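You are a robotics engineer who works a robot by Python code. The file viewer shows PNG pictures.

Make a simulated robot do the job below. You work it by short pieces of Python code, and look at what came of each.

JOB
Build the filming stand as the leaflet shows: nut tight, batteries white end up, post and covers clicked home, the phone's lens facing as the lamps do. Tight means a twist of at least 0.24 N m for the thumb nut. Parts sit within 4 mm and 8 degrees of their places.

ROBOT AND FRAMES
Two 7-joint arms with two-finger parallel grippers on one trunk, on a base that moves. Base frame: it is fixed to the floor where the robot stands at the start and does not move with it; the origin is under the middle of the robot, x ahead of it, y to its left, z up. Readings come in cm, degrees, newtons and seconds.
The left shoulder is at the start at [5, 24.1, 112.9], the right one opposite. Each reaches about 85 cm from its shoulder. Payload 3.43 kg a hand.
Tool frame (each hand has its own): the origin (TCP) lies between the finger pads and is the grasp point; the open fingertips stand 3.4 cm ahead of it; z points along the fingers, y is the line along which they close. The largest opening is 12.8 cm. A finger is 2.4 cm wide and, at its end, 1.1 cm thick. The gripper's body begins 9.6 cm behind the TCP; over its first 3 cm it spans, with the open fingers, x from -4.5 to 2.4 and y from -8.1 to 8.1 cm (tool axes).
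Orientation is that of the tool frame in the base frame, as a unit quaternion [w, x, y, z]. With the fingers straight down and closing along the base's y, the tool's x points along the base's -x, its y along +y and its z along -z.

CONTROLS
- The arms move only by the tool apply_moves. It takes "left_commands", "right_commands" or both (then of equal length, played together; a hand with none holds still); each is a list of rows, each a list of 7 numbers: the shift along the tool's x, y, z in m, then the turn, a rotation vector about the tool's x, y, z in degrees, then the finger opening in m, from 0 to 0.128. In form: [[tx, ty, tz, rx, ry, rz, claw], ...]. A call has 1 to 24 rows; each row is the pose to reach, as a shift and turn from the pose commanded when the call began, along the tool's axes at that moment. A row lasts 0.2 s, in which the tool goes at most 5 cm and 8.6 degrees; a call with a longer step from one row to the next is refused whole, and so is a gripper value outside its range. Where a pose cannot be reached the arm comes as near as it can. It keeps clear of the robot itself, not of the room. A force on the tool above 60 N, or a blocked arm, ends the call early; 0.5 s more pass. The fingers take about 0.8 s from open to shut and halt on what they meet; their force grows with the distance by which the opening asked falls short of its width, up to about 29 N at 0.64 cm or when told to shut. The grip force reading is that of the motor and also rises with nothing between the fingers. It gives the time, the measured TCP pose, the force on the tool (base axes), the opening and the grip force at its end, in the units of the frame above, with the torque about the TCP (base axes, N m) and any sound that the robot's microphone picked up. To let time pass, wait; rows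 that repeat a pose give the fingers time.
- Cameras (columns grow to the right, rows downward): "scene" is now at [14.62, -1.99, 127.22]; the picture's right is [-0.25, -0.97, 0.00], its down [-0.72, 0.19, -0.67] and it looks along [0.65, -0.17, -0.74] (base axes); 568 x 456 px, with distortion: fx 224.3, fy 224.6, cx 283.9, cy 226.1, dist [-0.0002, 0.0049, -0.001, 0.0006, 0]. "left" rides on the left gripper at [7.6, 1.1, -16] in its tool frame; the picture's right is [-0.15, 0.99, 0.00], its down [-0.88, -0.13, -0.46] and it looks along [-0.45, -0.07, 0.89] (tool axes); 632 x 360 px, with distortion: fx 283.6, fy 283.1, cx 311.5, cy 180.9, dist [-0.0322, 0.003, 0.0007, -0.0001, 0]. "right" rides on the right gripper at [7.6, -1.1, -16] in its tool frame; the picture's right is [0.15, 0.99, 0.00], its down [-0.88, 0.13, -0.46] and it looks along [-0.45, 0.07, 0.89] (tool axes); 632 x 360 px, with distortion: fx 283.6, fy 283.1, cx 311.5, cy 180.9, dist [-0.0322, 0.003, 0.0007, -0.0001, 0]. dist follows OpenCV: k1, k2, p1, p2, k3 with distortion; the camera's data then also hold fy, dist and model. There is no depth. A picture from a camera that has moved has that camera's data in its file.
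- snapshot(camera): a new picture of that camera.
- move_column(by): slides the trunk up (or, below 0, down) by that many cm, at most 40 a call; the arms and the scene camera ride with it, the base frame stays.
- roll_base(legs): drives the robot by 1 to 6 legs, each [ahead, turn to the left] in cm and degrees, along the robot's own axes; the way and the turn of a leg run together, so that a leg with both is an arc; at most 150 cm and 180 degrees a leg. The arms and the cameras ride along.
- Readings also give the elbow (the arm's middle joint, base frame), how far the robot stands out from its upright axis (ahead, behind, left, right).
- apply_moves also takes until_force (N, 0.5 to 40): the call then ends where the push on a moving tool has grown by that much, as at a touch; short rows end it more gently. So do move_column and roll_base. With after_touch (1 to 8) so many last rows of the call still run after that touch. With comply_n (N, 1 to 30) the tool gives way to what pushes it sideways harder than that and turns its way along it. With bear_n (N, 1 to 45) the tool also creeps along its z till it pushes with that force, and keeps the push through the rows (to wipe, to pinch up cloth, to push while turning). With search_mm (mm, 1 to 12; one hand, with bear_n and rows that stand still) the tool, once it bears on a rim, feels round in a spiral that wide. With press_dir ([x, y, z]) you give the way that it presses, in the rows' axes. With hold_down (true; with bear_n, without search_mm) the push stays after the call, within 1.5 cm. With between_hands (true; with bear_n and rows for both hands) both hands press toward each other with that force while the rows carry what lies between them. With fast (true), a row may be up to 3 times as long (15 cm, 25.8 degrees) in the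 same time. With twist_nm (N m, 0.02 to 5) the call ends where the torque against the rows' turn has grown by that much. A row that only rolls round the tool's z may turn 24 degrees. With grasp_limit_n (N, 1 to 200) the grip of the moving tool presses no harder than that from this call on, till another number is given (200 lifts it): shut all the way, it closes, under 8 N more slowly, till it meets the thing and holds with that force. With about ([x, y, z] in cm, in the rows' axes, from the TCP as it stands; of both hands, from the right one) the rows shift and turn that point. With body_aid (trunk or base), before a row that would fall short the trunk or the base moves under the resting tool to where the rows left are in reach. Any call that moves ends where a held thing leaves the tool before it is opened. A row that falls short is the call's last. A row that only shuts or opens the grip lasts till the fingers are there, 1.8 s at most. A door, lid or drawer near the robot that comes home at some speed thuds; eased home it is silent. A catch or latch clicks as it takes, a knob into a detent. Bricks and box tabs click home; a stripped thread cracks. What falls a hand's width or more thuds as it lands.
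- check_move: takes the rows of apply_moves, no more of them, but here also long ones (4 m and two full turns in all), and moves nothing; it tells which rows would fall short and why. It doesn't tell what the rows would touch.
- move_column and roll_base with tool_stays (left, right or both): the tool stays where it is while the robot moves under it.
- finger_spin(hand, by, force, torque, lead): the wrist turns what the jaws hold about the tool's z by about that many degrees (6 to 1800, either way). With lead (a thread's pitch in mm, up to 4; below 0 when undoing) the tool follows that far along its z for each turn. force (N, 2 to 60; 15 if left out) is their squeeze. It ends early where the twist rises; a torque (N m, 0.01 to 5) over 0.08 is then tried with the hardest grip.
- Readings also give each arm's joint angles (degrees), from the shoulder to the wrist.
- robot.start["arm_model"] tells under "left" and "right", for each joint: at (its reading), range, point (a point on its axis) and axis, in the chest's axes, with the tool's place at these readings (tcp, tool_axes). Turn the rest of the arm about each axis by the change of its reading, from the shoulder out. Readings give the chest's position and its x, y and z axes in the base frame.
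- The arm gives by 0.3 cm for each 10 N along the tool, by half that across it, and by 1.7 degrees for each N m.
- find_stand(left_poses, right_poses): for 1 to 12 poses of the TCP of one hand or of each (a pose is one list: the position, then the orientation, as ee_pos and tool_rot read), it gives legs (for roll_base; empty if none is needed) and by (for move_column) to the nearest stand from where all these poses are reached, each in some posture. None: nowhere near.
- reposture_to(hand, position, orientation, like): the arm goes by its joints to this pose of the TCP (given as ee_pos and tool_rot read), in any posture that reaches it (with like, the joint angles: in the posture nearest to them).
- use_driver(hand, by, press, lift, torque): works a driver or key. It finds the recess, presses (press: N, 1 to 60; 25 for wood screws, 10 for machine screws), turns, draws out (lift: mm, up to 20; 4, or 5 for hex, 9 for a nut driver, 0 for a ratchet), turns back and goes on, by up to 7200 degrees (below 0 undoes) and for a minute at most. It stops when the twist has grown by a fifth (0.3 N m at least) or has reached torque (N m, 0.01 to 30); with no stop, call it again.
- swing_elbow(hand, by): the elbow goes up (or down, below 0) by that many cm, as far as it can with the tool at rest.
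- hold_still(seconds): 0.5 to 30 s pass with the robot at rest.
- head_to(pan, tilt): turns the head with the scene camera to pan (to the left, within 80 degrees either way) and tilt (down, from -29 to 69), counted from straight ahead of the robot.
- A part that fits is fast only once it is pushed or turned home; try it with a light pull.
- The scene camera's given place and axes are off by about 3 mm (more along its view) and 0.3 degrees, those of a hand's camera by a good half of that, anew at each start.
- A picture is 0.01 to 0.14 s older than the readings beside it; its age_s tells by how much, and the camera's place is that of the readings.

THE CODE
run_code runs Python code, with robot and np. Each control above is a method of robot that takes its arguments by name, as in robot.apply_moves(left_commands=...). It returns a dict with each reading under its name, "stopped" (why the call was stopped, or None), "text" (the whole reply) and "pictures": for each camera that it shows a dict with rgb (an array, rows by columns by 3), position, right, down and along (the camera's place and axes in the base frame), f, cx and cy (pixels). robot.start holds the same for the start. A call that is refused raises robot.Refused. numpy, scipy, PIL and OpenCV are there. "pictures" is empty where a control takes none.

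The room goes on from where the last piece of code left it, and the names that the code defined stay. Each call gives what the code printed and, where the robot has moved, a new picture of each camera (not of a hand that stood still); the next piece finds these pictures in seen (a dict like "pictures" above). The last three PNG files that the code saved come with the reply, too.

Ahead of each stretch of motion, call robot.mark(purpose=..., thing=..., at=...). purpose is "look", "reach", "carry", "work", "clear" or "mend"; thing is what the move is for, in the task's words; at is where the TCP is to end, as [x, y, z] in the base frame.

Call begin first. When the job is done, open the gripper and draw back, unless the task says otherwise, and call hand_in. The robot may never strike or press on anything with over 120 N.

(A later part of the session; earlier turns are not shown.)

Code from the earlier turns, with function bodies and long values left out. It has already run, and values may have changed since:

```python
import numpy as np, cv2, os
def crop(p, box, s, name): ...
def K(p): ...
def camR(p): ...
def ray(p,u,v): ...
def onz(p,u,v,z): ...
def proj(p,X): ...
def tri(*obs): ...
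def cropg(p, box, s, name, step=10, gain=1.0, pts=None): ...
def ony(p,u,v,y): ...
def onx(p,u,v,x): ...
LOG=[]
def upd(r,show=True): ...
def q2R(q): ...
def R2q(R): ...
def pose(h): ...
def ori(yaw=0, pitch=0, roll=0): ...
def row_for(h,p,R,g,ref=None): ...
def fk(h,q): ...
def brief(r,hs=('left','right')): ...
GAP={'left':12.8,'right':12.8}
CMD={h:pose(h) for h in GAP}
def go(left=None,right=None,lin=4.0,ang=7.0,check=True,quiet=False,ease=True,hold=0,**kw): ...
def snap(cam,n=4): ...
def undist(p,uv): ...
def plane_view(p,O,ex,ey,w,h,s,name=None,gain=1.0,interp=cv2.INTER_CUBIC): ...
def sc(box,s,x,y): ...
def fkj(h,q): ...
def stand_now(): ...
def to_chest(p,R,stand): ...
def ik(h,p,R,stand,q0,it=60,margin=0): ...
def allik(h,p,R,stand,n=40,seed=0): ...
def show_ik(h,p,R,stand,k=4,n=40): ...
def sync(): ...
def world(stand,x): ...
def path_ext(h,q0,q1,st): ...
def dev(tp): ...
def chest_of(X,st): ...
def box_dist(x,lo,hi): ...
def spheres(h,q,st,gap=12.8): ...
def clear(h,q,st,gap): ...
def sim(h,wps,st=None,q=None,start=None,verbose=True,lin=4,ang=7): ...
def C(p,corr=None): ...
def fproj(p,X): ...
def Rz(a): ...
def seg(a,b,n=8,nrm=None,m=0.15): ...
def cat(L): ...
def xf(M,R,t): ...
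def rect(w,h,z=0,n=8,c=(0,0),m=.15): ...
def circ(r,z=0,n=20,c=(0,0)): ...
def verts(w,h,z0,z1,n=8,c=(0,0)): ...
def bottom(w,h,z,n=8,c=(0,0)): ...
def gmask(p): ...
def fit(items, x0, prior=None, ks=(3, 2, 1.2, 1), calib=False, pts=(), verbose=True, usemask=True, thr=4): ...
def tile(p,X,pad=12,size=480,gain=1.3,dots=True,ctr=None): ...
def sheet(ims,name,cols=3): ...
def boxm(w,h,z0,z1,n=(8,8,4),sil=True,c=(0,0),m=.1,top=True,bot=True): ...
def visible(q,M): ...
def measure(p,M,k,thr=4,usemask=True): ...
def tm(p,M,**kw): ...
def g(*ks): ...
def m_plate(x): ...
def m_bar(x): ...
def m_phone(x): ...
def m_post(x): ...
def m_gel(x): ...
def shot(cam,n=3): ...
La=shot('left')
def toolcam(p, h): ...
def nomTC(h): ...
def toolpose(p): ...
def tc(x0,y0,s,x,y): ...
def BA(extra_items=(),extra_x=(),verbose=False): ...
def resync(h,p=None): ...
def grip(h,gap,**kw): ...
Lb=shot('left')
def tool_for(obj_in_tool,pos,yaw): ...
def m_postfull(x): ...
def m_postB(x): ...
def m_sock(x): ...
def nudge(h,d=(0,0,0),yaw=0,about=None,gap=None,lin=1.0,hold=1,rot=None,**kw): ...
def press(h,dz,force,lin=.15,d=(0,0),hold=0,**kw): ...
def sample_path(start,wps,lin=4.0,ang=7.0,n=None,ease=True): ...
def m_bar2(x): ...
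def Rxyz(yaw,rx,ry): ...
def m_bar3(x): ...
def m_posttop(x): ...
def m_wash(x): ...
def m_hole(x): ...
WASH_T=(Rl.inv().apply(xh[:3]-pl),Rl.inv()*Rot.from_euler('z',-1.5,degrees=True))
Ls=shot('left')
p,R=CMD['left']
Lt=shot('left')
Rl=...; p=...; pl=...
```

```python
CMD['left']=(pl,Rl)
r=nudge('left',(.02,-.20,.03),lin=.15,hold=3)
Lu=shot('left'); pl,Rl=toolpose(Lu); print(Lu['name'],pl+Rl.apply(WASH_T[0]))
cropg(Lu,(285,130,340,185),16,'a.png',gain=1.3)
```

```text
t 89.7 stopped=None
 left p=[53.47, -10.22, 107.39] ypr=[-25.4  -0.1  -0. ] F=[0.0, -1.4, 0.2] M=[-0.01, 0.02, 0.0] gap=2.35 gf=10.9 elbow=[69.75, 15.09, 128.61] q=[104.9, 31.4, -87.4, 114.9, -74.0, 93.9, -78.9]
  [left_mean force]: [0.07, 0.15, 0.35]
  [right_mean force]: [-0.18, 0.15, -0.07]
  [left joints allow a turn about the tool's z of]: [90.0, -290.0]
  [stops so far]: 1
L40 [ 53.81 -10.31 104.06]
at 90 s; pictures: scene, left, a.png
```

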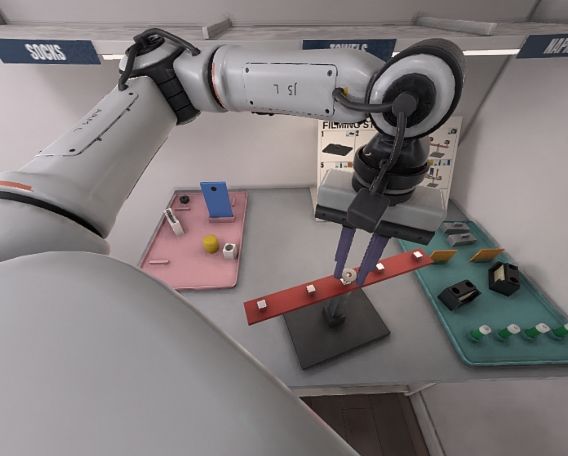

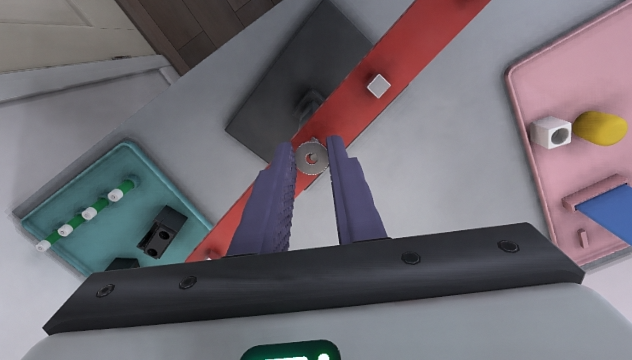

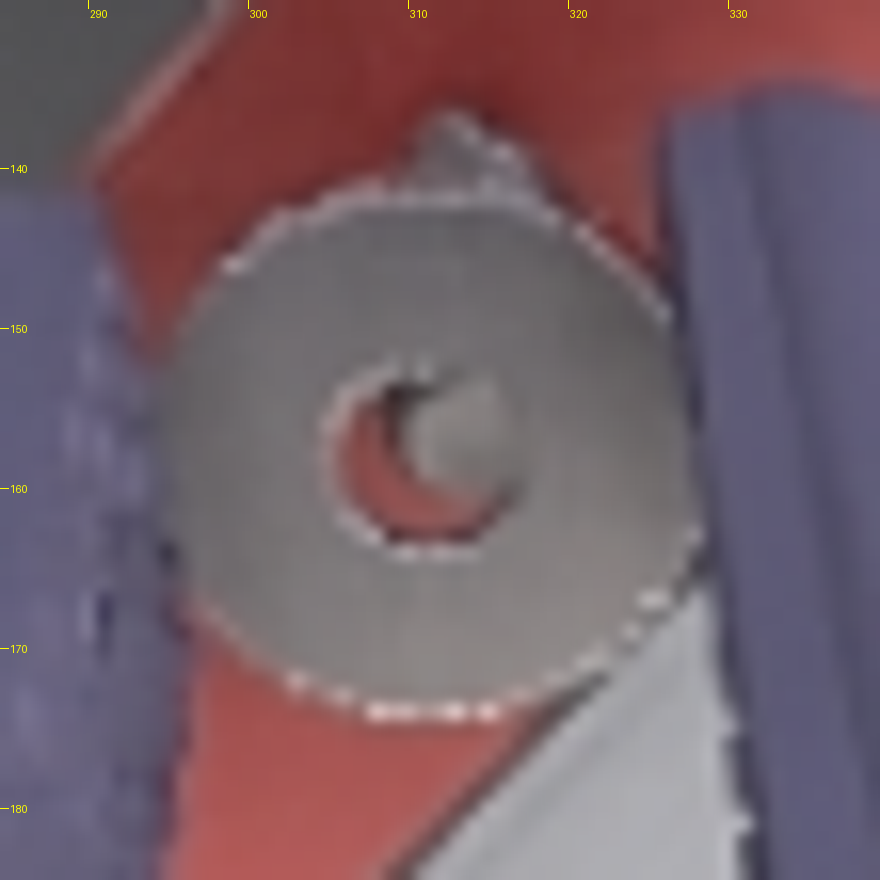

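```python
CMD['left']=(pl,Rl)
r=nudge('left',(.0,.09,0),lin=.15,hold=3,quiet=True)
Lv=shot('left'); pl,Rl=toolpose(Lv); print(Lv['name'],pl+Rl.apply(WASH_T[0]))
cropg(Lv,(285,130,340,185),16,'a.png',gain=1.3)
```

```text
L41 [ 53.75 -10.14 104.17]
at 91 s; pictures: scene, a.png
```

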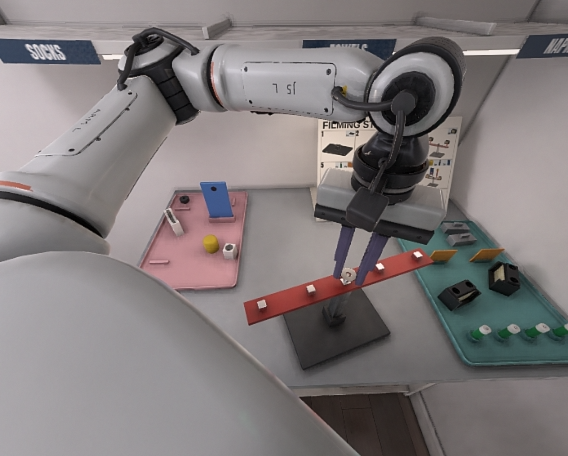

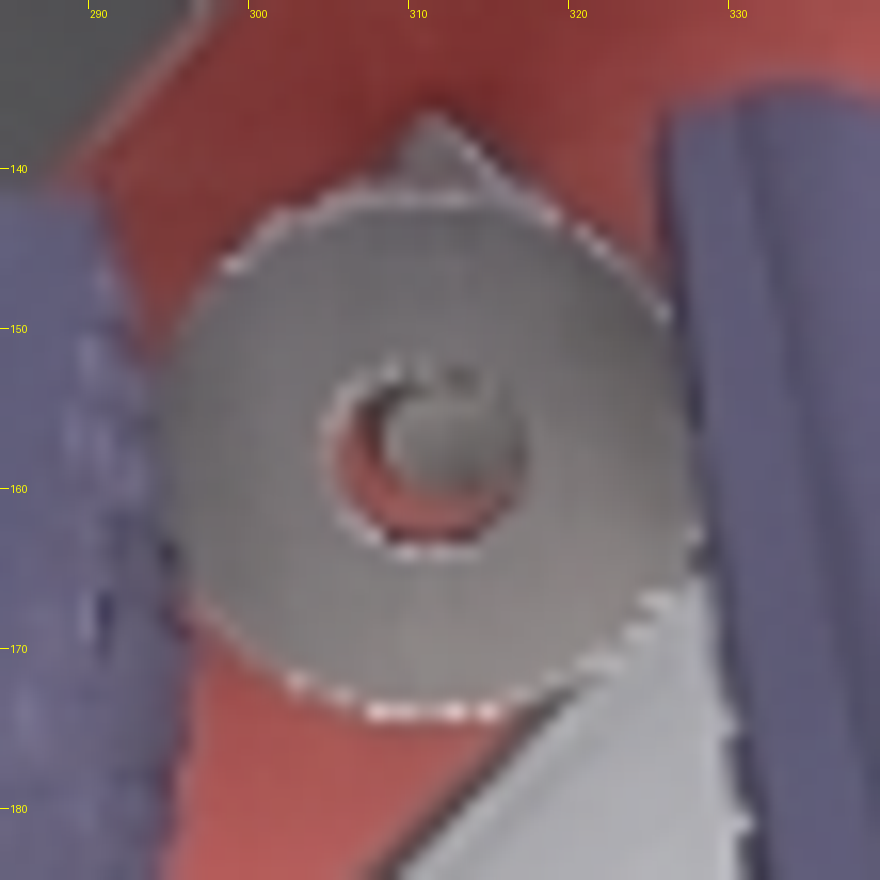

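```python
r=upd(robot.apply_moves(left_commands=[[0,0,0,0,0,0,0]]*3,bear_n=3,search_mm=3)); brief(r,('left',))
Lw=shot('left'); pl,Rl=toolpose(Lw); print(Lw['name'],pl+Rl.apply(WASH_T[0]))
cropg(Lw,(285,130,340,185),16,'a.png',gain=1.3)
```

```text
t 96.3 stopped=stopped in row 3 (left hand): it sank and bears again, or is held from two sides; the commanded pose is now the measured one
 left p=[53.53, -10.05, 105.64] ypr=[-25.4  -0.1  -0. ] F=[-0.1, 0.5, 0.8] M=[0.05, -0.02, 0.01] gap=2.35 gf=10.9 elbow=[70.15, 15.18, 127.42] q=[102.9, 31.9, -88.5, 116.3, -76.4, 92.5, -78.5]
  [left_mean force]: [0.35, 0.03, 1.24]
  [right_mean force]: [-0.07, -0.07, -0.05]
  [left joints allow a turn about the tool's z of]: [90.0, -290.0]
  [the left tool went since the first touch]: [0.02, 0.08, -1.75]
  [stops so far]: 1
  [stopped in row 3 (left hand)]: it sank and bears again, or is held from two sides; the commanded pose is now the measured one
L42 [ 53.86 -10.1  102.25]
at 96 s; pictures: scene, left, a.png
```

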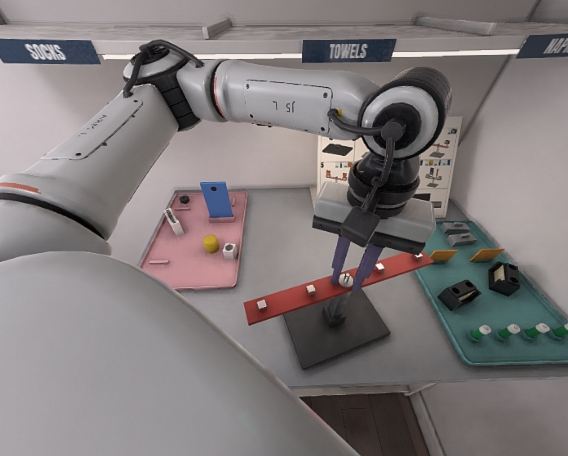

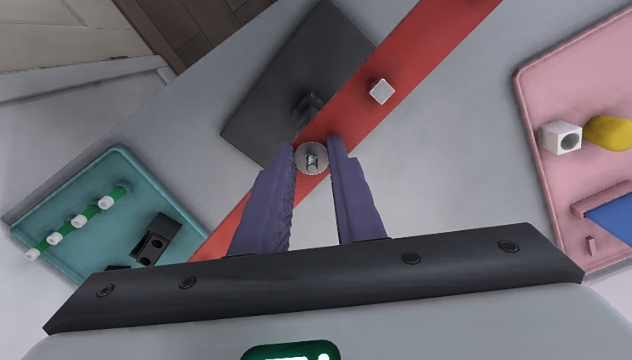

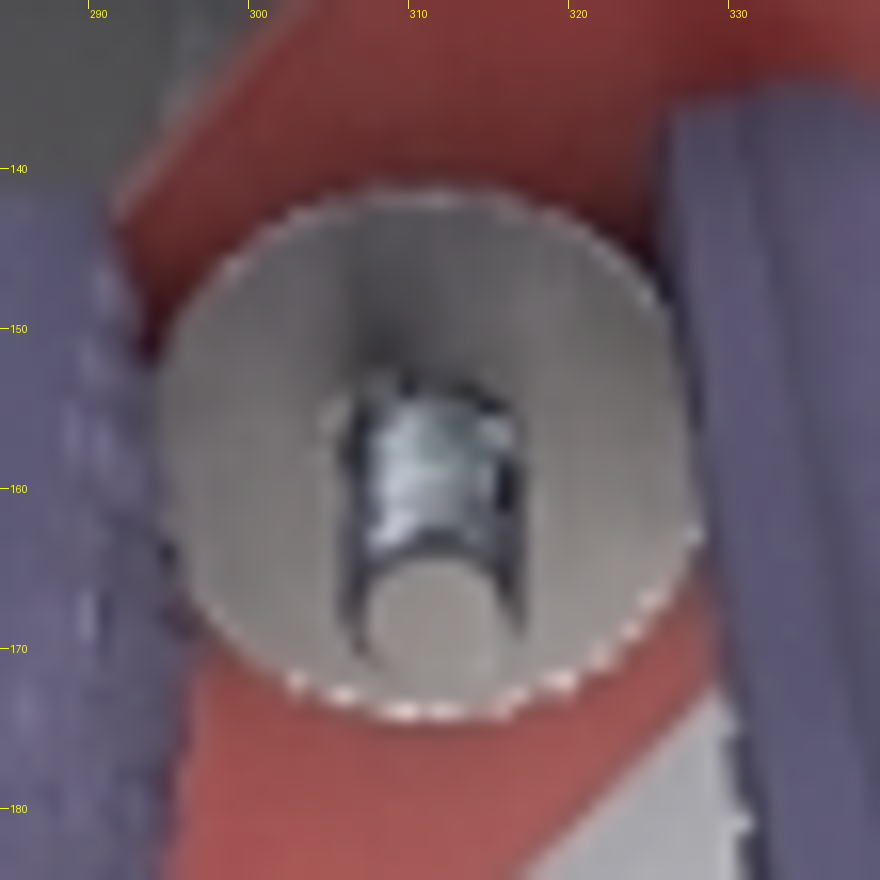

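```python
STUD=np.array([53.86,-10.1,104.0])
print('back edge',onz(C(Lb),400,106,86.1),onz(C(La),400,95,86.1))
CMD['left']=(pl,Rl); p,R=CMD['left']
Rn=ori(12,0)
w=[(p+[0,0,4.5],R,4.5),([63,6,109],ori(-15,3),4.5),([74,23,101],ori(0,4),4.5),([86,31,97.5],ori(8,0),4.5),([97.9,32.4,93.2],Rn,4.5)]
q,e_=sim('left',w); sim('left',([98.3,32.4,90.1],Rn,4.5),q=q,start=e_)
print(robot.check_move(left_commands=[row_for('left',*x,ref=CMD['left']) for x in w+[([98.3,32.4,90.1],Rn,4.5)]])['text'])
```

```text
back edge [105.62  31.09  86.1 ] [105.85  33.4   86.1 ]
left rows 22 err 0.01 margin 11 (j4) q [  90.   72. -102.   41.  -80.   82. -158.] elbow [ 68.  36. 121.] 
    {'shelf': (1.5, 'row', 14, 'part', 4), 'back': (1.1, 'row', 21, 'part', 9)}
left rows 1 err 0.00 margin 12 (j7) q [  84.   69. -103.   36.  -76.   78. -160.] elbow [ 69.  34. 120.] 
    {'shelf': (6.6, 'row', 0, 'part', 1), 'back': (0.7, 'row', 0, 'part', 9)}
every row is in reach
at 96 s; pictures: scene
```

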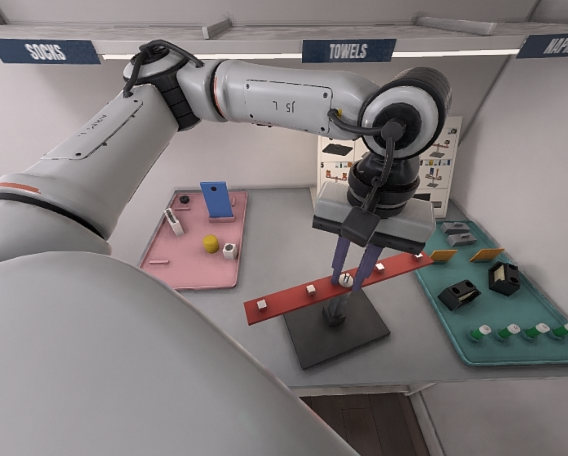

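```python
robot.mark(purpose='clear',thing='washer',at=[53.5,-10,110])
r=grip('left',4.5,grasp_limit_n=200)
robot.mark(purpose='reach',thing='thumb nut',at=[98.3,32.4,90.1])
r=go(left=w,lin=3.8,hold=3)
Lx=shot('left'); pl,Rl=toolpose(Lx); print(Lx['name'],pl)
Lx['mask']=np.zeros((360,632),bool)
def m_nut(x): return xf(cat([circ(x[3],0,24),circ(x[4],0,10)]),np.eye(3),x[:3])
xn=fit([(m_nut,[Lx,La,Lb])],[98.3,32.4,88.05,1.5,.38],prior=[.3,.3,.2,.2,.1],ks=(3,2,1),thr=2)
sheet([tm(p,m_nut(xn),size=500,gain=1.8) for p in (Lx,La,Lb)],'a.png')
```

```text
t 97.1 stopped=None
 left p=[53.53, -10.05, 105.65] ypr=[-25.4  -0.1   0.1] F=[-0.4, -0.1, -0.3] M=[0.01, 0.0, 0.02] gap=4.45 gf=0.0 elbow=[70.15, 15.18, 127.42] q=[102.9, 31.9, -88.5, 116.3, -76.4, 92.5, -78.5]
  [left_mean force]: [-0.09, -0.03, 0.18]
  [right_mean force]: [0.2, -0.25, -0.13]
  [left joints allow a turn about the tool's z of]: [90.0, -290.0]
  [stops so far]: 1
t 103.0 stopped=None
 left p=[98.05, 32.3, 93.62] ypr=[11.9 -0.   0. ] F=[-0.1, -0.5, 1.1] M=[0.0, 0.01, 0.01] gap=4.45 gf=0.1 elbow=[68.38, 35.35, 120.77] q=[89.9, 71.2, -101.8, 39.7, -80.8, 82.5, -158.2]
  [left_mean force]: [0.38, 0.13, -0.16]
  [right_mean force]: [-0.13, 0.26, 0.11]
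  [left joints allow a turn about the tool's z of]: [10.0, -330.0]
  [stops so far]: 1
L43 [98.09 32.32 93.49]
x  [98.36 32.34 88.22  1.59  0.44] 
sd [0.02 0.01 0.02 0.01 0.01]
L43:33/0.39 L11:33/0.86 L12:33/0.39
at 103 s; pictures: scene, left, a.png
```

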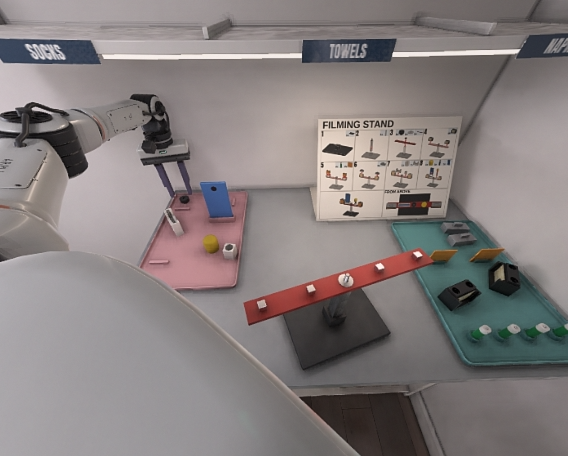

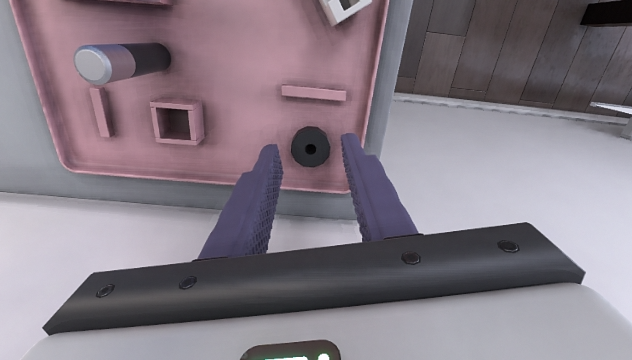

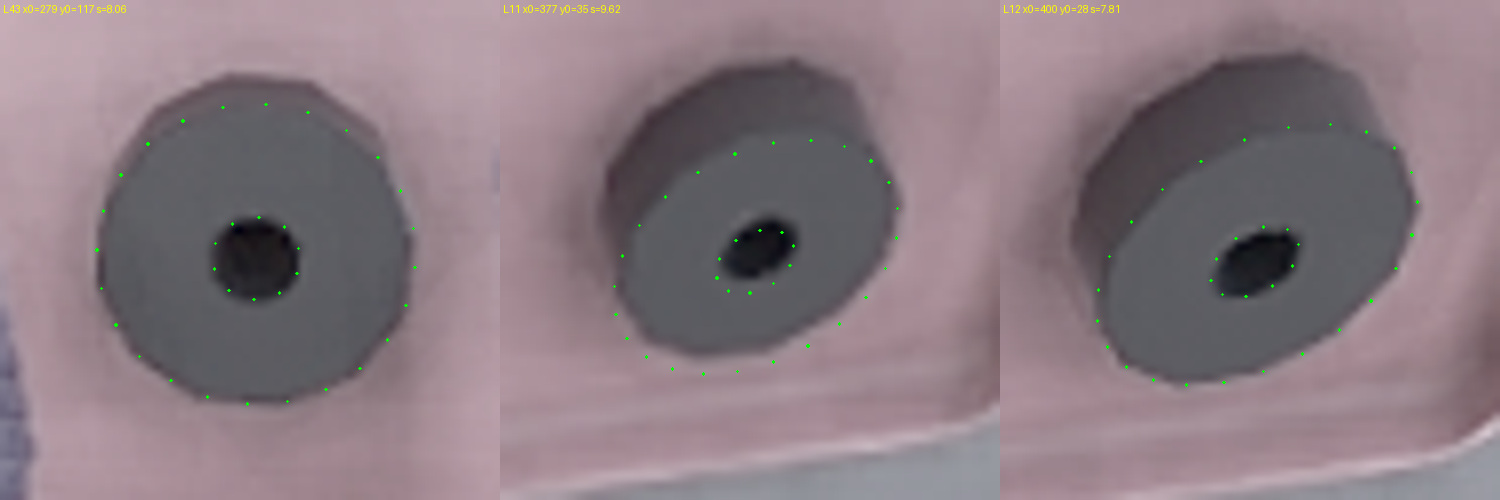

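```python
CMD['left']=(pl,Rl)
r=go(left=[([98.33,32.34,92],Rl,4.5),([98.33,32.34,90.25],Rl,4.5)],lin=1.2,hold=3,quiet=True)
Ly=shot('left'); pl,Rl=toolpose(Ly); print(Ly['name'],pl); Ly['mask']=Lx['mask']
xn2=fit([(m_nut,[Ly])],xn,prior=[.3,.3,.02,.02,.02],ks=(3,2,1),thr=2)
print(Rl.inv().apply(xn2[:3]-pl))
sheet([tm(Ly,m_nut(xn2),size=600,gain=1.8,pad=25)],'a.png')
```

```text
L44 [98.19 32.52 90.19]
x  [98.37 32.34 88.22  1.61  0.45] 
sd [0.01 0.01 0.02 0.01 0.01]
L44:34/0.31
[-0.14 -0.21  1.97]
at 105 s; pictures: scene, left, a.png
```

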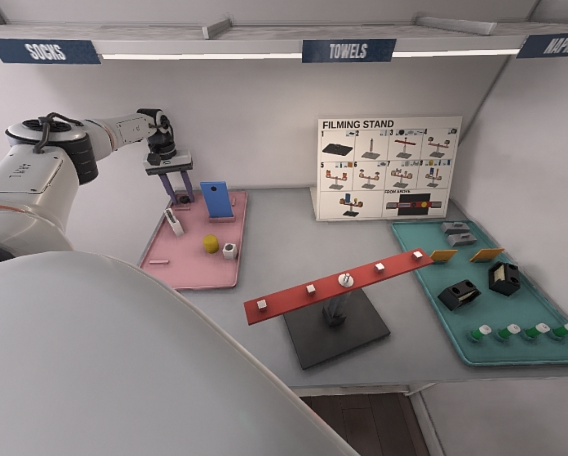

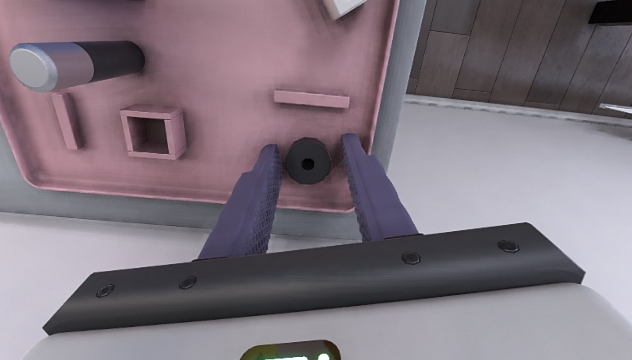

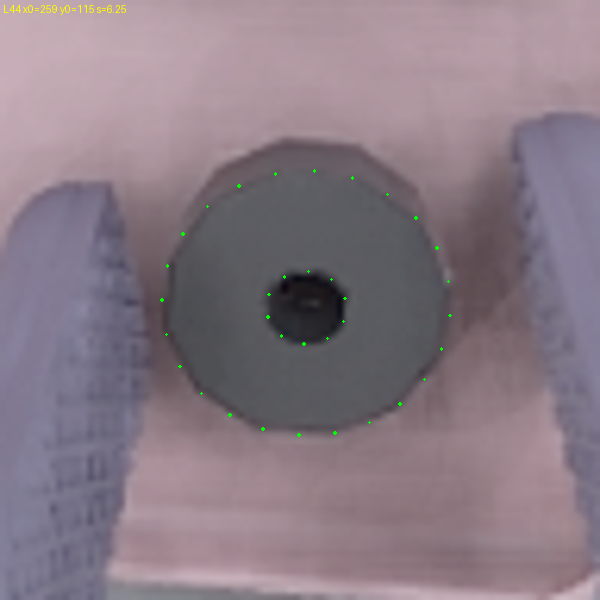

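```python
CMD['left']=(pl,Rl)
r=go(left=(pl+[.13,-.11,0],Rl,0),hold=4,check=False,grasp_limit_n=18)
robot.mark(purpose='carry',thing='thumb nut',at=[53.86,-10.1,108])
p,R=CMD['left']
r=go(left=(p+[-1.2,0,5.5],R,0),lin=2,hold=2)
Lz=shot('left'); pl,Rl=toolpose(Lz); Lz['mask']=Lx['mask']
xn3=fit([(m_nut,[Lz])],[*(pl+[0,0,-1.97]),1.6,.44],prior=[.3,.3,.02,.02,.02],ks=(3,2,1),thr=2)
print(Rl.inv().apply(xn3[:3]-pl))
sheet([tm(Lz,m_nut(xn3),size=600,gain=1.8,pad=25)],'a.png')
```

```text
t 105.6 stopped=None
 left p=[98.13, 32.21, 90.25] ypr=[11.9 -0.   0. ] F=[-0.3, 0.0, -0.9] M=[0.01, 0.01, -0.01] gap=2.99 gf=16.1 elbow=[68.5, 34.22, 119.39] q=[83.9, 68.8, -101.3, 35.7, -77.3, 78.5, -160.3]
  [left_mean force]: [-0.12, -0.32, 0.02]
  [right_mean force]: [0.3, -0.08, -0.21]
  [left joints allow a turn about the tool's z of]: [10.0, -330.0]
  [stops so far]: 1
t 106.9 stopped=None
 left p=[97.03, 32.2, 95.75] ypr=[11.9 -0.   0. ] F=[-0.2, -0.7, -0.1] M=[-0.02, 0.01, 0.01] gap=2.99 gf=16.4 elbow=[67.48, 37.24, 121.46] q=[93.2, 74.8, -100.0, 46.3, -84.6, 85.6, -154.8]
  [left_mean force]: [-0.01, 0.28, 0.05]
  [right_mean force]: [0.14, 0.13, -0.03]
  [left joints allow a turn about the tool's z of]: [10.0, -320.0]
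  [stops so far]: 1
x  [97.18 32.25 93.59  1.6   0.46] 
sd [0.01 0.01 0.02 0.01 0.01]
L45:33/0.34
[-0.07  0.03  1.97]
at 107 s; pictures: scene, left, a.png
```

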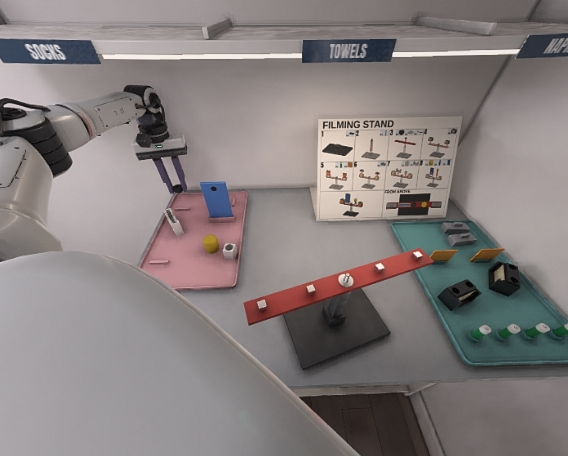

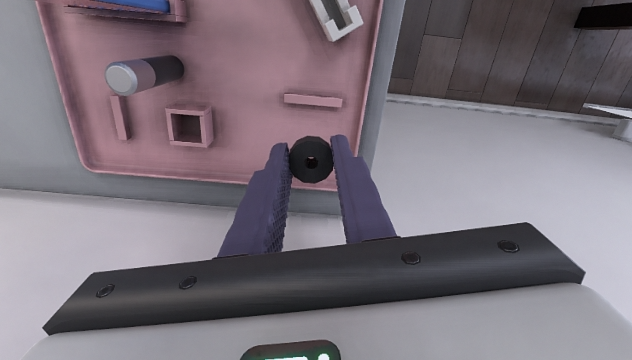

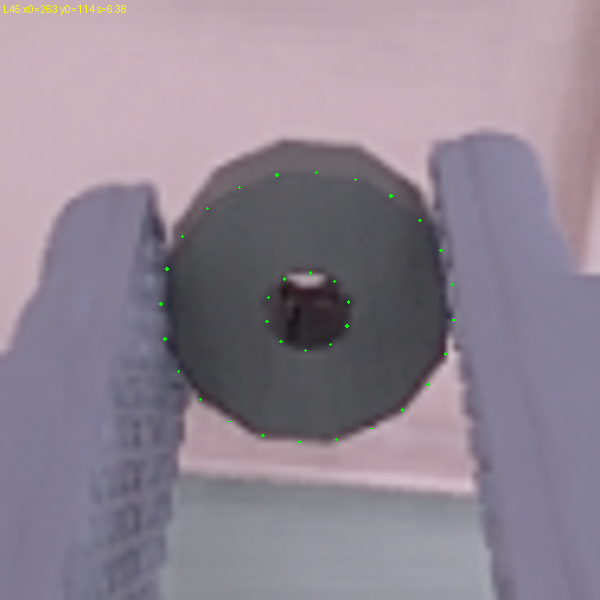

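```python
CMD['left']=(pl,Rl)
NUT_T=(np.array([-.07,.03,3.81]),ori(0,0).inv())
pt,Rt=tool_for(NUT_T,STUD+[0,0,.35],10)
w=[([86,31,98.3],ori(11,0),0),([74,24,100.5],ori(11,0),0),([62,5,110],ori(10,0),0),(pt+[1,2,1.5],Rt,0),(pt,Rt,0)]
sim('left',w)
r=go(left=w,lin=3.8,hold=3)
L_a=shot('left'); S_a=shot('scene'); pl,Rl=toolpose(L_a); print(L_a['name'],pl+Rl.apply(NUT_T[0]))
L_a['mask']=Lx['mask']
PEGM=cat([seg((-16.5,s*1.8,0),(16.5,s*1.8,0),40,m=.02) for s in (-1,1)]+[rect(1.2,1.2,1.2,4,c=(s*o,0),m=.25) for s in (-1,1) for o in (6.6,14.8)])
def m_barS(x): return xf(PEGM,Rxyz(x[3]-90,x[4],x[5]),x[:3])
L_a.pop('mask')
xB=fit([(m_barS,[L_a])],[53.86,-10.1,102.15,15.15,0,0],prior=[.3,.3,.02,1,.1,.1],ks=(2,1.5,1))
sheet([tm(L_a,m_barS(xB),size=700,ctr=[[53.86,-18,102],[53.86,-2,102]]),tile(S_a,[STUD],pad=22,size=700)],'a.png')
```

```text
left rows 21 err 0.00 margin 10 (j6) q [107.  32. -89. 114. -72.  93. -45.] elbow [ 70.  15. 129.] 
    {'shelf': (1.3, 'row', 5, 'part', 4), 'back': (4.0, 'row', 0, 'part', 9)}
t 112.4 stopped=None
 left p=[53.47, -10.36, 108.14] ypr=[10.1  0.3 -0.3] F=[0.0, 0.1, -0.7] M=[-0.04, 0.01, -0.03] gap=2.99 gf=16.6 elbow=[69.34, 15.13, 129.92] q=[107.6, 31.1, -89.1, 114.3, -72.5, 92.9, -44.2]
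  [left_mean force]: [-0.19, -0.15, -0.13]
  [right_mean force]: [0.4, 0.08, 0.23]
  [left joints allow a turn about the tool's z of]: [130.0, -250.0]
  [stops so far]: 1
L46 [ 53.76 -10.33 104.11]
x  [ 53.8  -10.07 102.24  14.92  -0.03   0.08] 
sd [0.01 0.02 0.02 0.06 0.1  0.11]
L46:129/0.38
at 112 s; pictures: scene, left, a.png
```

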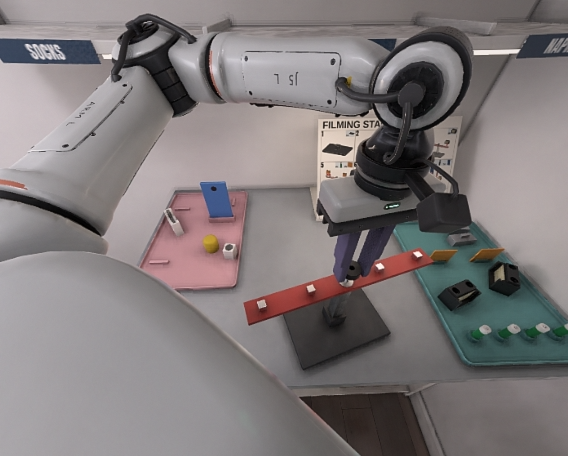

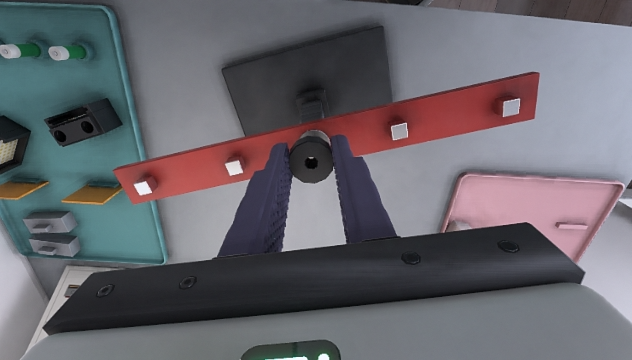

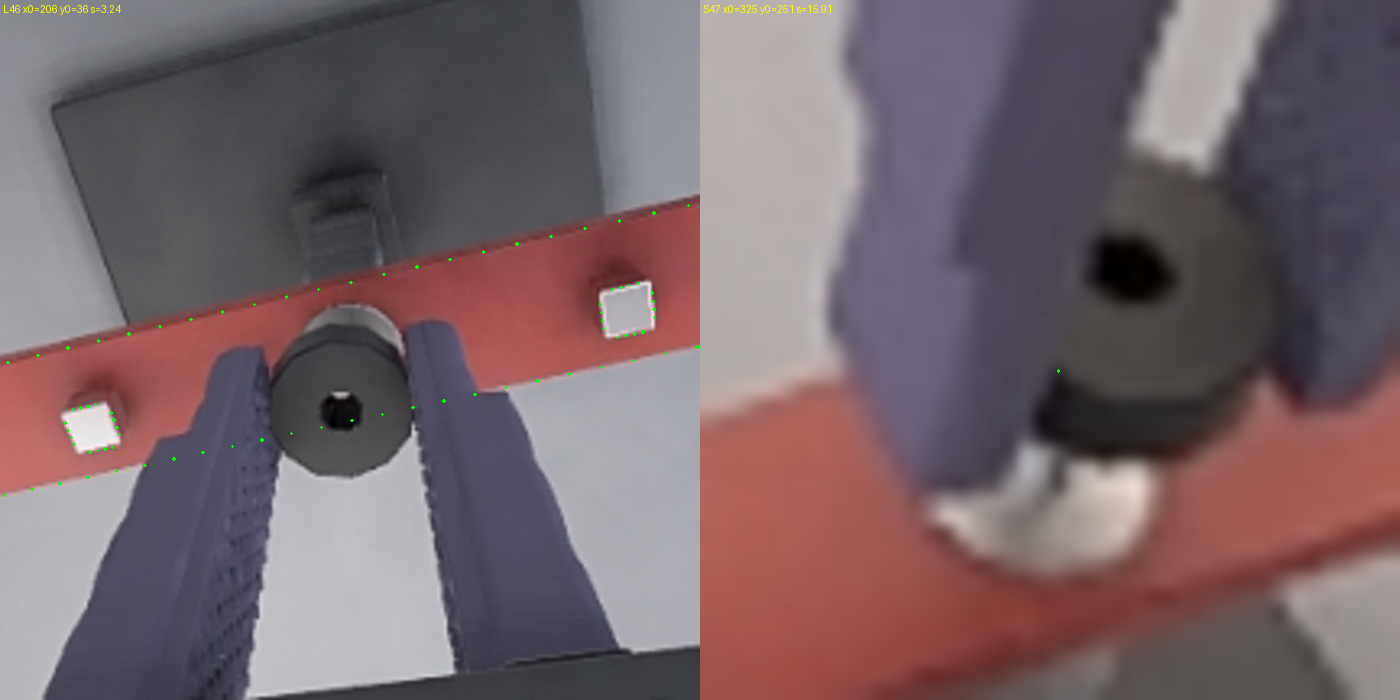

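```python
CMD['left']=(pl,Rl)
robot.mark(purpose='work',thing='thumb nut',at=[53.8,-10.1,106.2])
r=nudge('left',(.06,.18,0),lin=.2,hold=2,quiet=True)
L_b=shot('left',1); pl,Rl=toolpose(L_b); print(pl+Rl.apply(NUT_T[0]))
r=upd(robot.apply_moves(left_commands=[[0,0,0,0,0,0,0]]*3,bear_n=4,search_mm=3)); brief(r,('left',))
L_b=shot('left'); pl,Rl=toolpose(L_b); print(L_b['name'],pl+Rl.apply(NUT_T[0]))
cropg(L_b,(280,120,345,190),13,'a.png',gain=1.6)
```

```text
[ 53.87  -9.95 104.12]
t 120.3 stopped=stopped in row 3 (left hand): it sank and bears again, or is held from two sides; the commanded pose is now the measured one
 left p=[53.82, -10.15, 106.69] ypr=[ 9.4 -0.5 -0.3] F=[-2.3, -0.7, -0.2] M=[-0.01, 0.05, 0.01] gap=2.95 gf=15.8 elbow=[69.86, 15.74, 128.44] q=[105.5, 32.3, -89.5, 115.3, -74.2, 91.7, -45.2]
  [left_mean force]: [1.1, -0.92, 2.7]
  [right_mean force]: [-0.03, 0.11, 0.12]
  [left joints allow a turn about the tool's z of]: [130.0, -250.0]
  [the left tool went since the first touch]: [0.07, 0.0, 0.0]
  [stops so far]: 1
  [stopped in row 3 (left hand)]: it sank and bears again, or is held from two sides; the commanded pose is now the measured one
L49 [ 53.99 -10.06 102.82]
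at 120 s; pictures: scene, left, a.png
```

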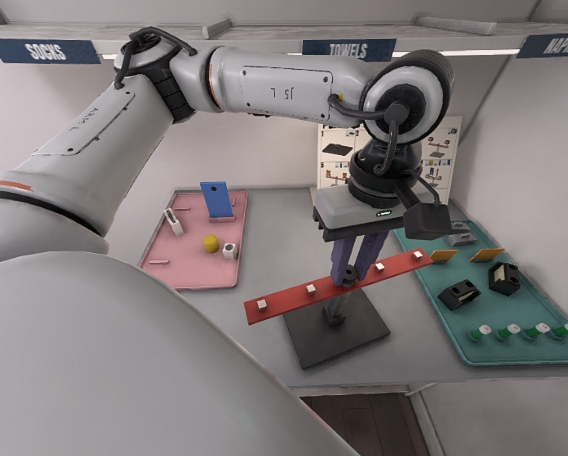

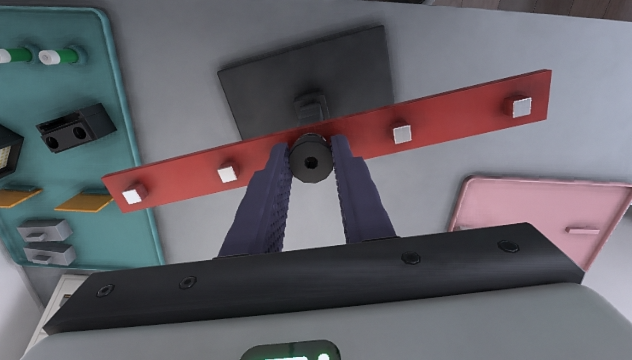

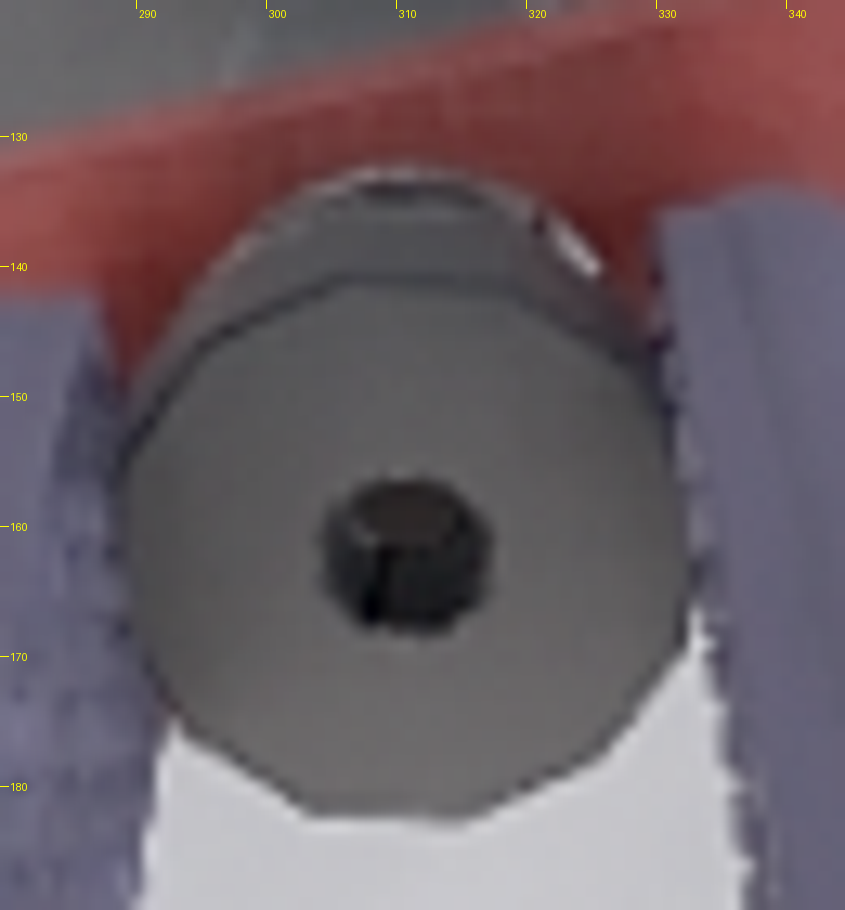

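```python
r=upd(robot.finger_spin(hand='left',by=1800,force=15,torque=0.33,lead=1.25)); brief(r,('left',))
L_c=shot('left'); S_c=shot('scene'); pl,Rl=toolpose(L_c); print(L_c['name'],pl)
sheet([tile(L_c,[STUD],pad=45,size=700,gain=1.6,dots=False),tile(S_c,[STUD],pad=22,size=700,dots=False)],'a.png')
```

```text
t 179.6 stopped=None
 left p=[53.77, -9.99, 106.17] ypr=[-101.6   -0.4   -0.5] F=[0.9, -0.6, 0.1] M=[0.04, -0.04, -0.02] gap=4.6 gf=0.0 elbow=[69.84, 12.85, 118.8] q=[83.3, 27.7, -65.9, 114.8, -85.8, 111.7, -152.8]
  [left_mean force]: [-0.07, 0.01, 0.21]
  [right_mean force]: [-0.05, -0.09, -0.03]
  [stops so far]: 1
  [fingers rolled]: 1010.0
  [strokes]: 7
L50 [ 53.96 -10.11 106.07]
at 180 s; pictures: scene, left, a.png
```

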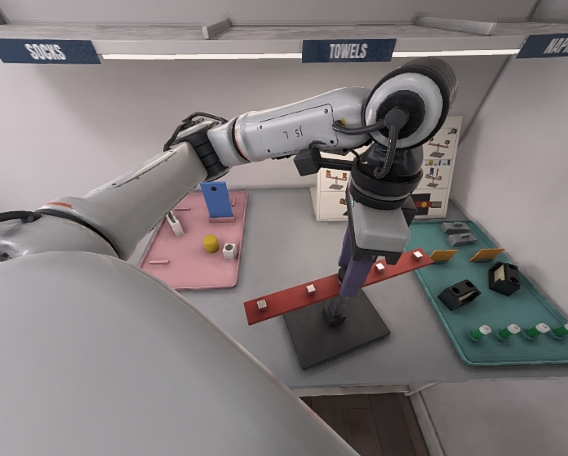

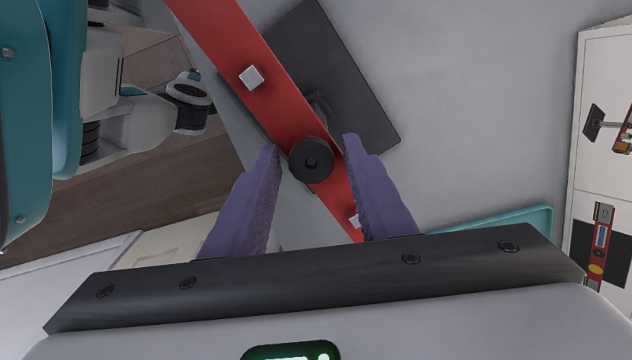

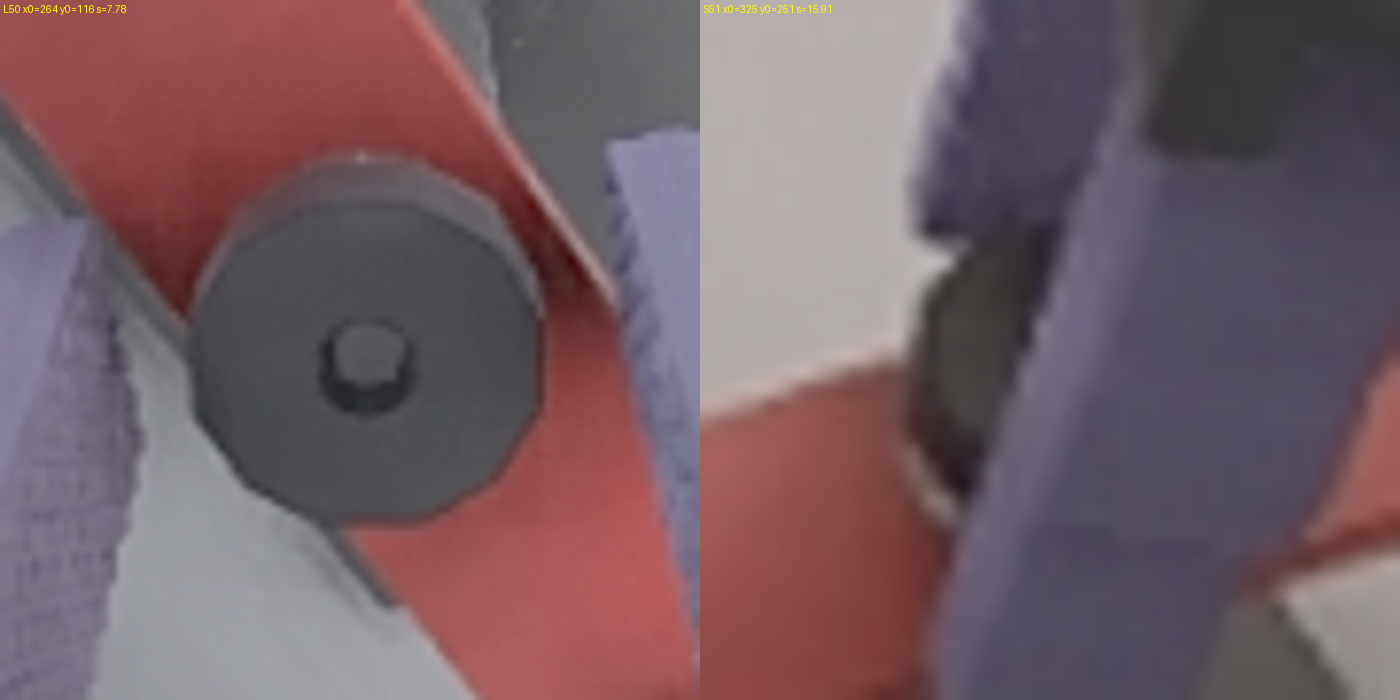

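```python
print(LOG[-1]['text'])
L_c['mask']=np.zeros((360,632),bool)
xn4=fit([(m_nut,[L_c])],[53.86,-10.1,104.2,1.6,.45],prior=[.3,.3,.5,.005,.02],ks=(3,2,1),thr=2)
```

```text
t: 179.6
left_ee_pos: [53.77, -9.99, 106.17]
left_tool_rot: [-0.006, 0.775, 0.632, 0.0]
left_contact_force: [0.9, -0.6, 0.1]
left_mean force: [-0.07, 0.01, 0.21]
left_moment: [0.04, -0.04, -0.02]
left_finger_gap: 4.6
left_finger_force: 0.0
left_joint angles: [83.3, 27.7, -65.9, 114.8, -85.8, 111.7, -152.8]
left_elbow: [69.84, 12.85, 118.8]
right_ee_pos: [23.96, -31.02, 112.95]
right_tool_rot: [-0.033, 0.933, -0.35, -0.08]
right_contact_force: [-0.2, -0.1, 0.2]
right_mean force: [-0.05, -0.09, -0.03]
right_moment: [-0.01, 0.0, 0.01]
right_finger_gap: 12.8
right_finger_force: 0.1
right_joint angles: [118.5, 65.4, -89.9, 125.7, -55.3, 108.0, 65.0]
right_elbow: [-0.92, -42.58, 128.18]
trunk travel left (down, up): [-38.3, 1.8]
robot x, y, heading: [20.35, 7.4, -42.1]
stands out: [43.6, 28.0, 43.5, 57.5]
chest position: [20.47, 7.51, 121.29]
chest axes: [[0.7428, -0.6695, 0.0], [0.6695, 0.7428, 0.0], [0.0, 0.0, 1.0]]
head pan, tilt: [38.1, 45.1]
stops so far: 1
fingers rolled: 1010.0
strokes: 7
x  [ 53.96 -10.16 104.24   1.6    0.44] 
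sd [0.02 0.04 0.09 0.   0.01]
L50:34/0.25
at 180 s; pictures: none, as the robot has not moved
```

```python
r=upd(robot.finger_spin(hand='left',by=900,force=15,torque=0.33,lead=1.25)); brief(r,('left',))
L_d=shot('left'); S_d=shot('scene'); pl,Rl=toolpose(L_d); print(L_d['name'],pl)
L_d['mask']=np.zeros((360,632),bool)
xn4=fit([(m_nut,[L_d])],[53.86,-10.1,104.2,1.6,.45],prior=[.3,.3,.5,.005,.02],ks=(3,2,1),thr=2)
sheet([tile(L_d,[STUD],pad=45,size=700,gain=1.6,dots=False),tile(S_d,[STUD],pad=22,size=700,dots=False)],'a.png')
```

```text
t 224.7 stopped=the twist at the wrist rose to the torque asked for
 left p=[53.81, -10.15, 105.99] ypr=[58.7  0.2  0.8] F=[0.0, -0.3, -0.3] M=[0.01, 0.03, -0.02] gap=4.55 gf=0.1 elbow=[70.06, 13.12, 119.7] q=[85.5, 28.5, -68.8, 114.8, -84.8, 109.0, 7.2]
  [left_mean force]: [0.25, 0.13, 0.04]
  [right_mean force]: [0.12, 0.01, -0.04]
  [stops so far]: 1
  [fingers rolled]: 428.0
  [strokes]: 5
L52 [ 53.84 -10.1  105.9 ]
x  [ 53.92  -9.87 103.89   1.6    0.43] 
sd [0.03 0.04 0.11 0.   0.01]
L52:34/0.43
at 225 s; pictures: scene, left, a.png
```

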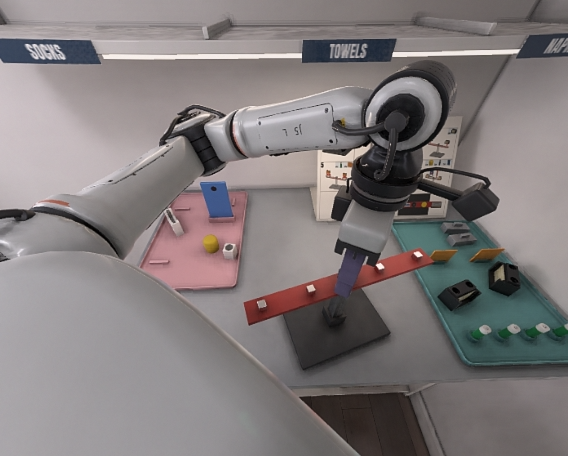

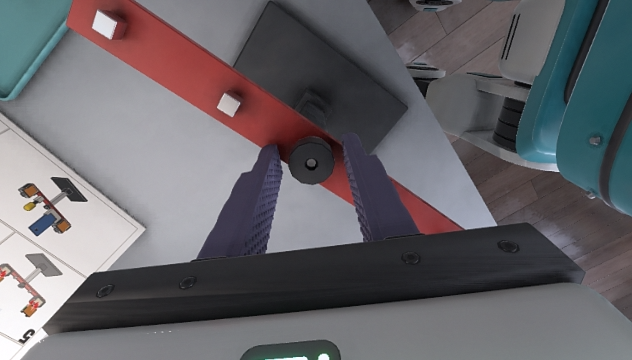

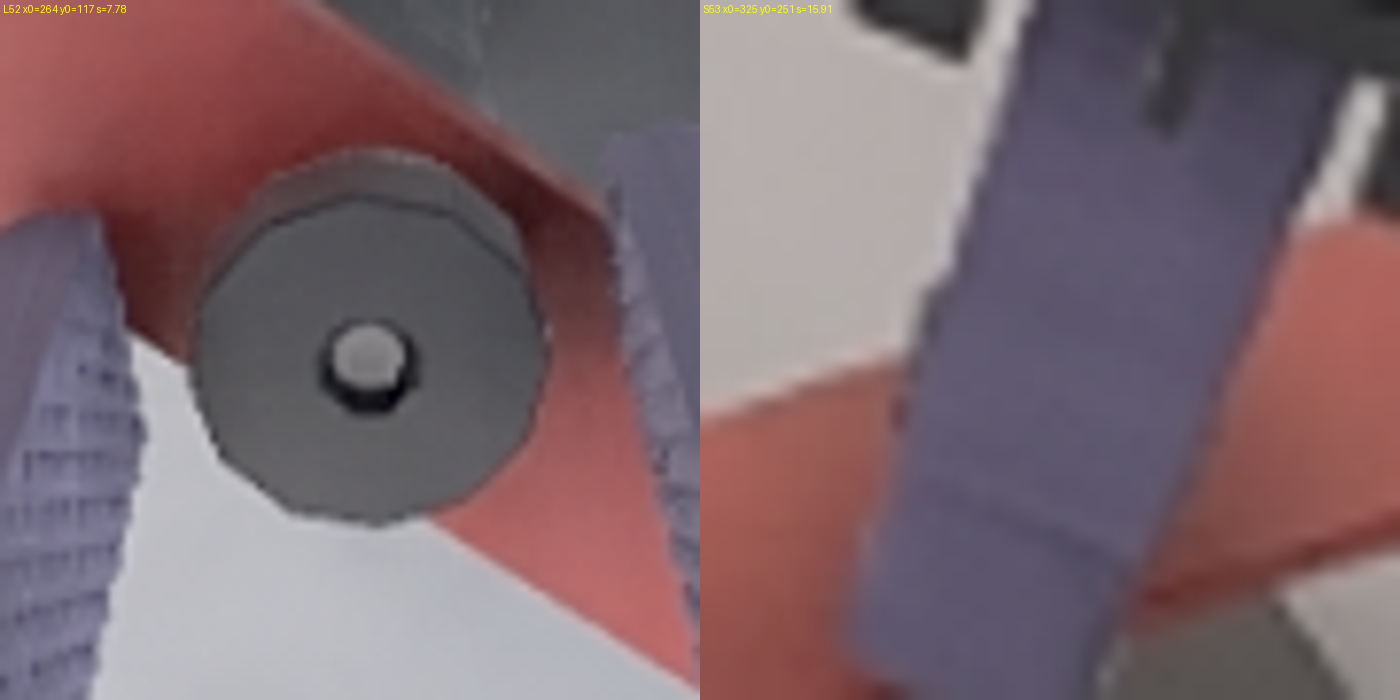

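```python
CMD['left']=(pl,Rl); GAP['left']=4.55
robot.mark(purpose='clear',thing='thumb nut',at=[54,-8,113])
r=go(left=[(pl+[0,0,4],Rl,4.55),(pl+[1,2,7],ori(50,0),4.55)],quiet=True)
robot.mark(purpose='reach',thing='lamp',at=[56.9,-39.6,91])
r=upd(robot.roll_base(legs=[[0,54]])); print(r['stopped'])
r=upd(robot.head_to(pan=-48,tilt=47)); sync(); brief(r); print(r['robot x, y, heading'],r['chest position'])
```

```text
None
t 230.7 stopped=None
 left p=[53.21, 26.32, 112.97] ypr=[104.1  -0.2   0. ] F=[0.2, 0.7, 0.0] M=[0.0, 0.0, -0.02] gap=4.55 gf=0.1 elbow=[42.16, 53.18, 128.17] q=[103.7, 34.0, -75.7, 113.6, -70.3, 104.9, -4.8]
 right p=[53.85, -12.08, 112.97] ypr=[-166.6    9.9   -0.2] F=[0.5, 0.4, 0.5] M=[-0.01, -0.07, 0.05] gap=12.8 gf=0.0 elbow=[48.78, -38.96, 128.23] q=[118.4, 65.4, -89.8, 125.6, -55.3, 108.0, 65.0]
  [stops so far]: 1
[20.44, 7.38, 12.4] [20.47, 7.51, 121.32]
at 231 s; pictures: scene, right, left
```

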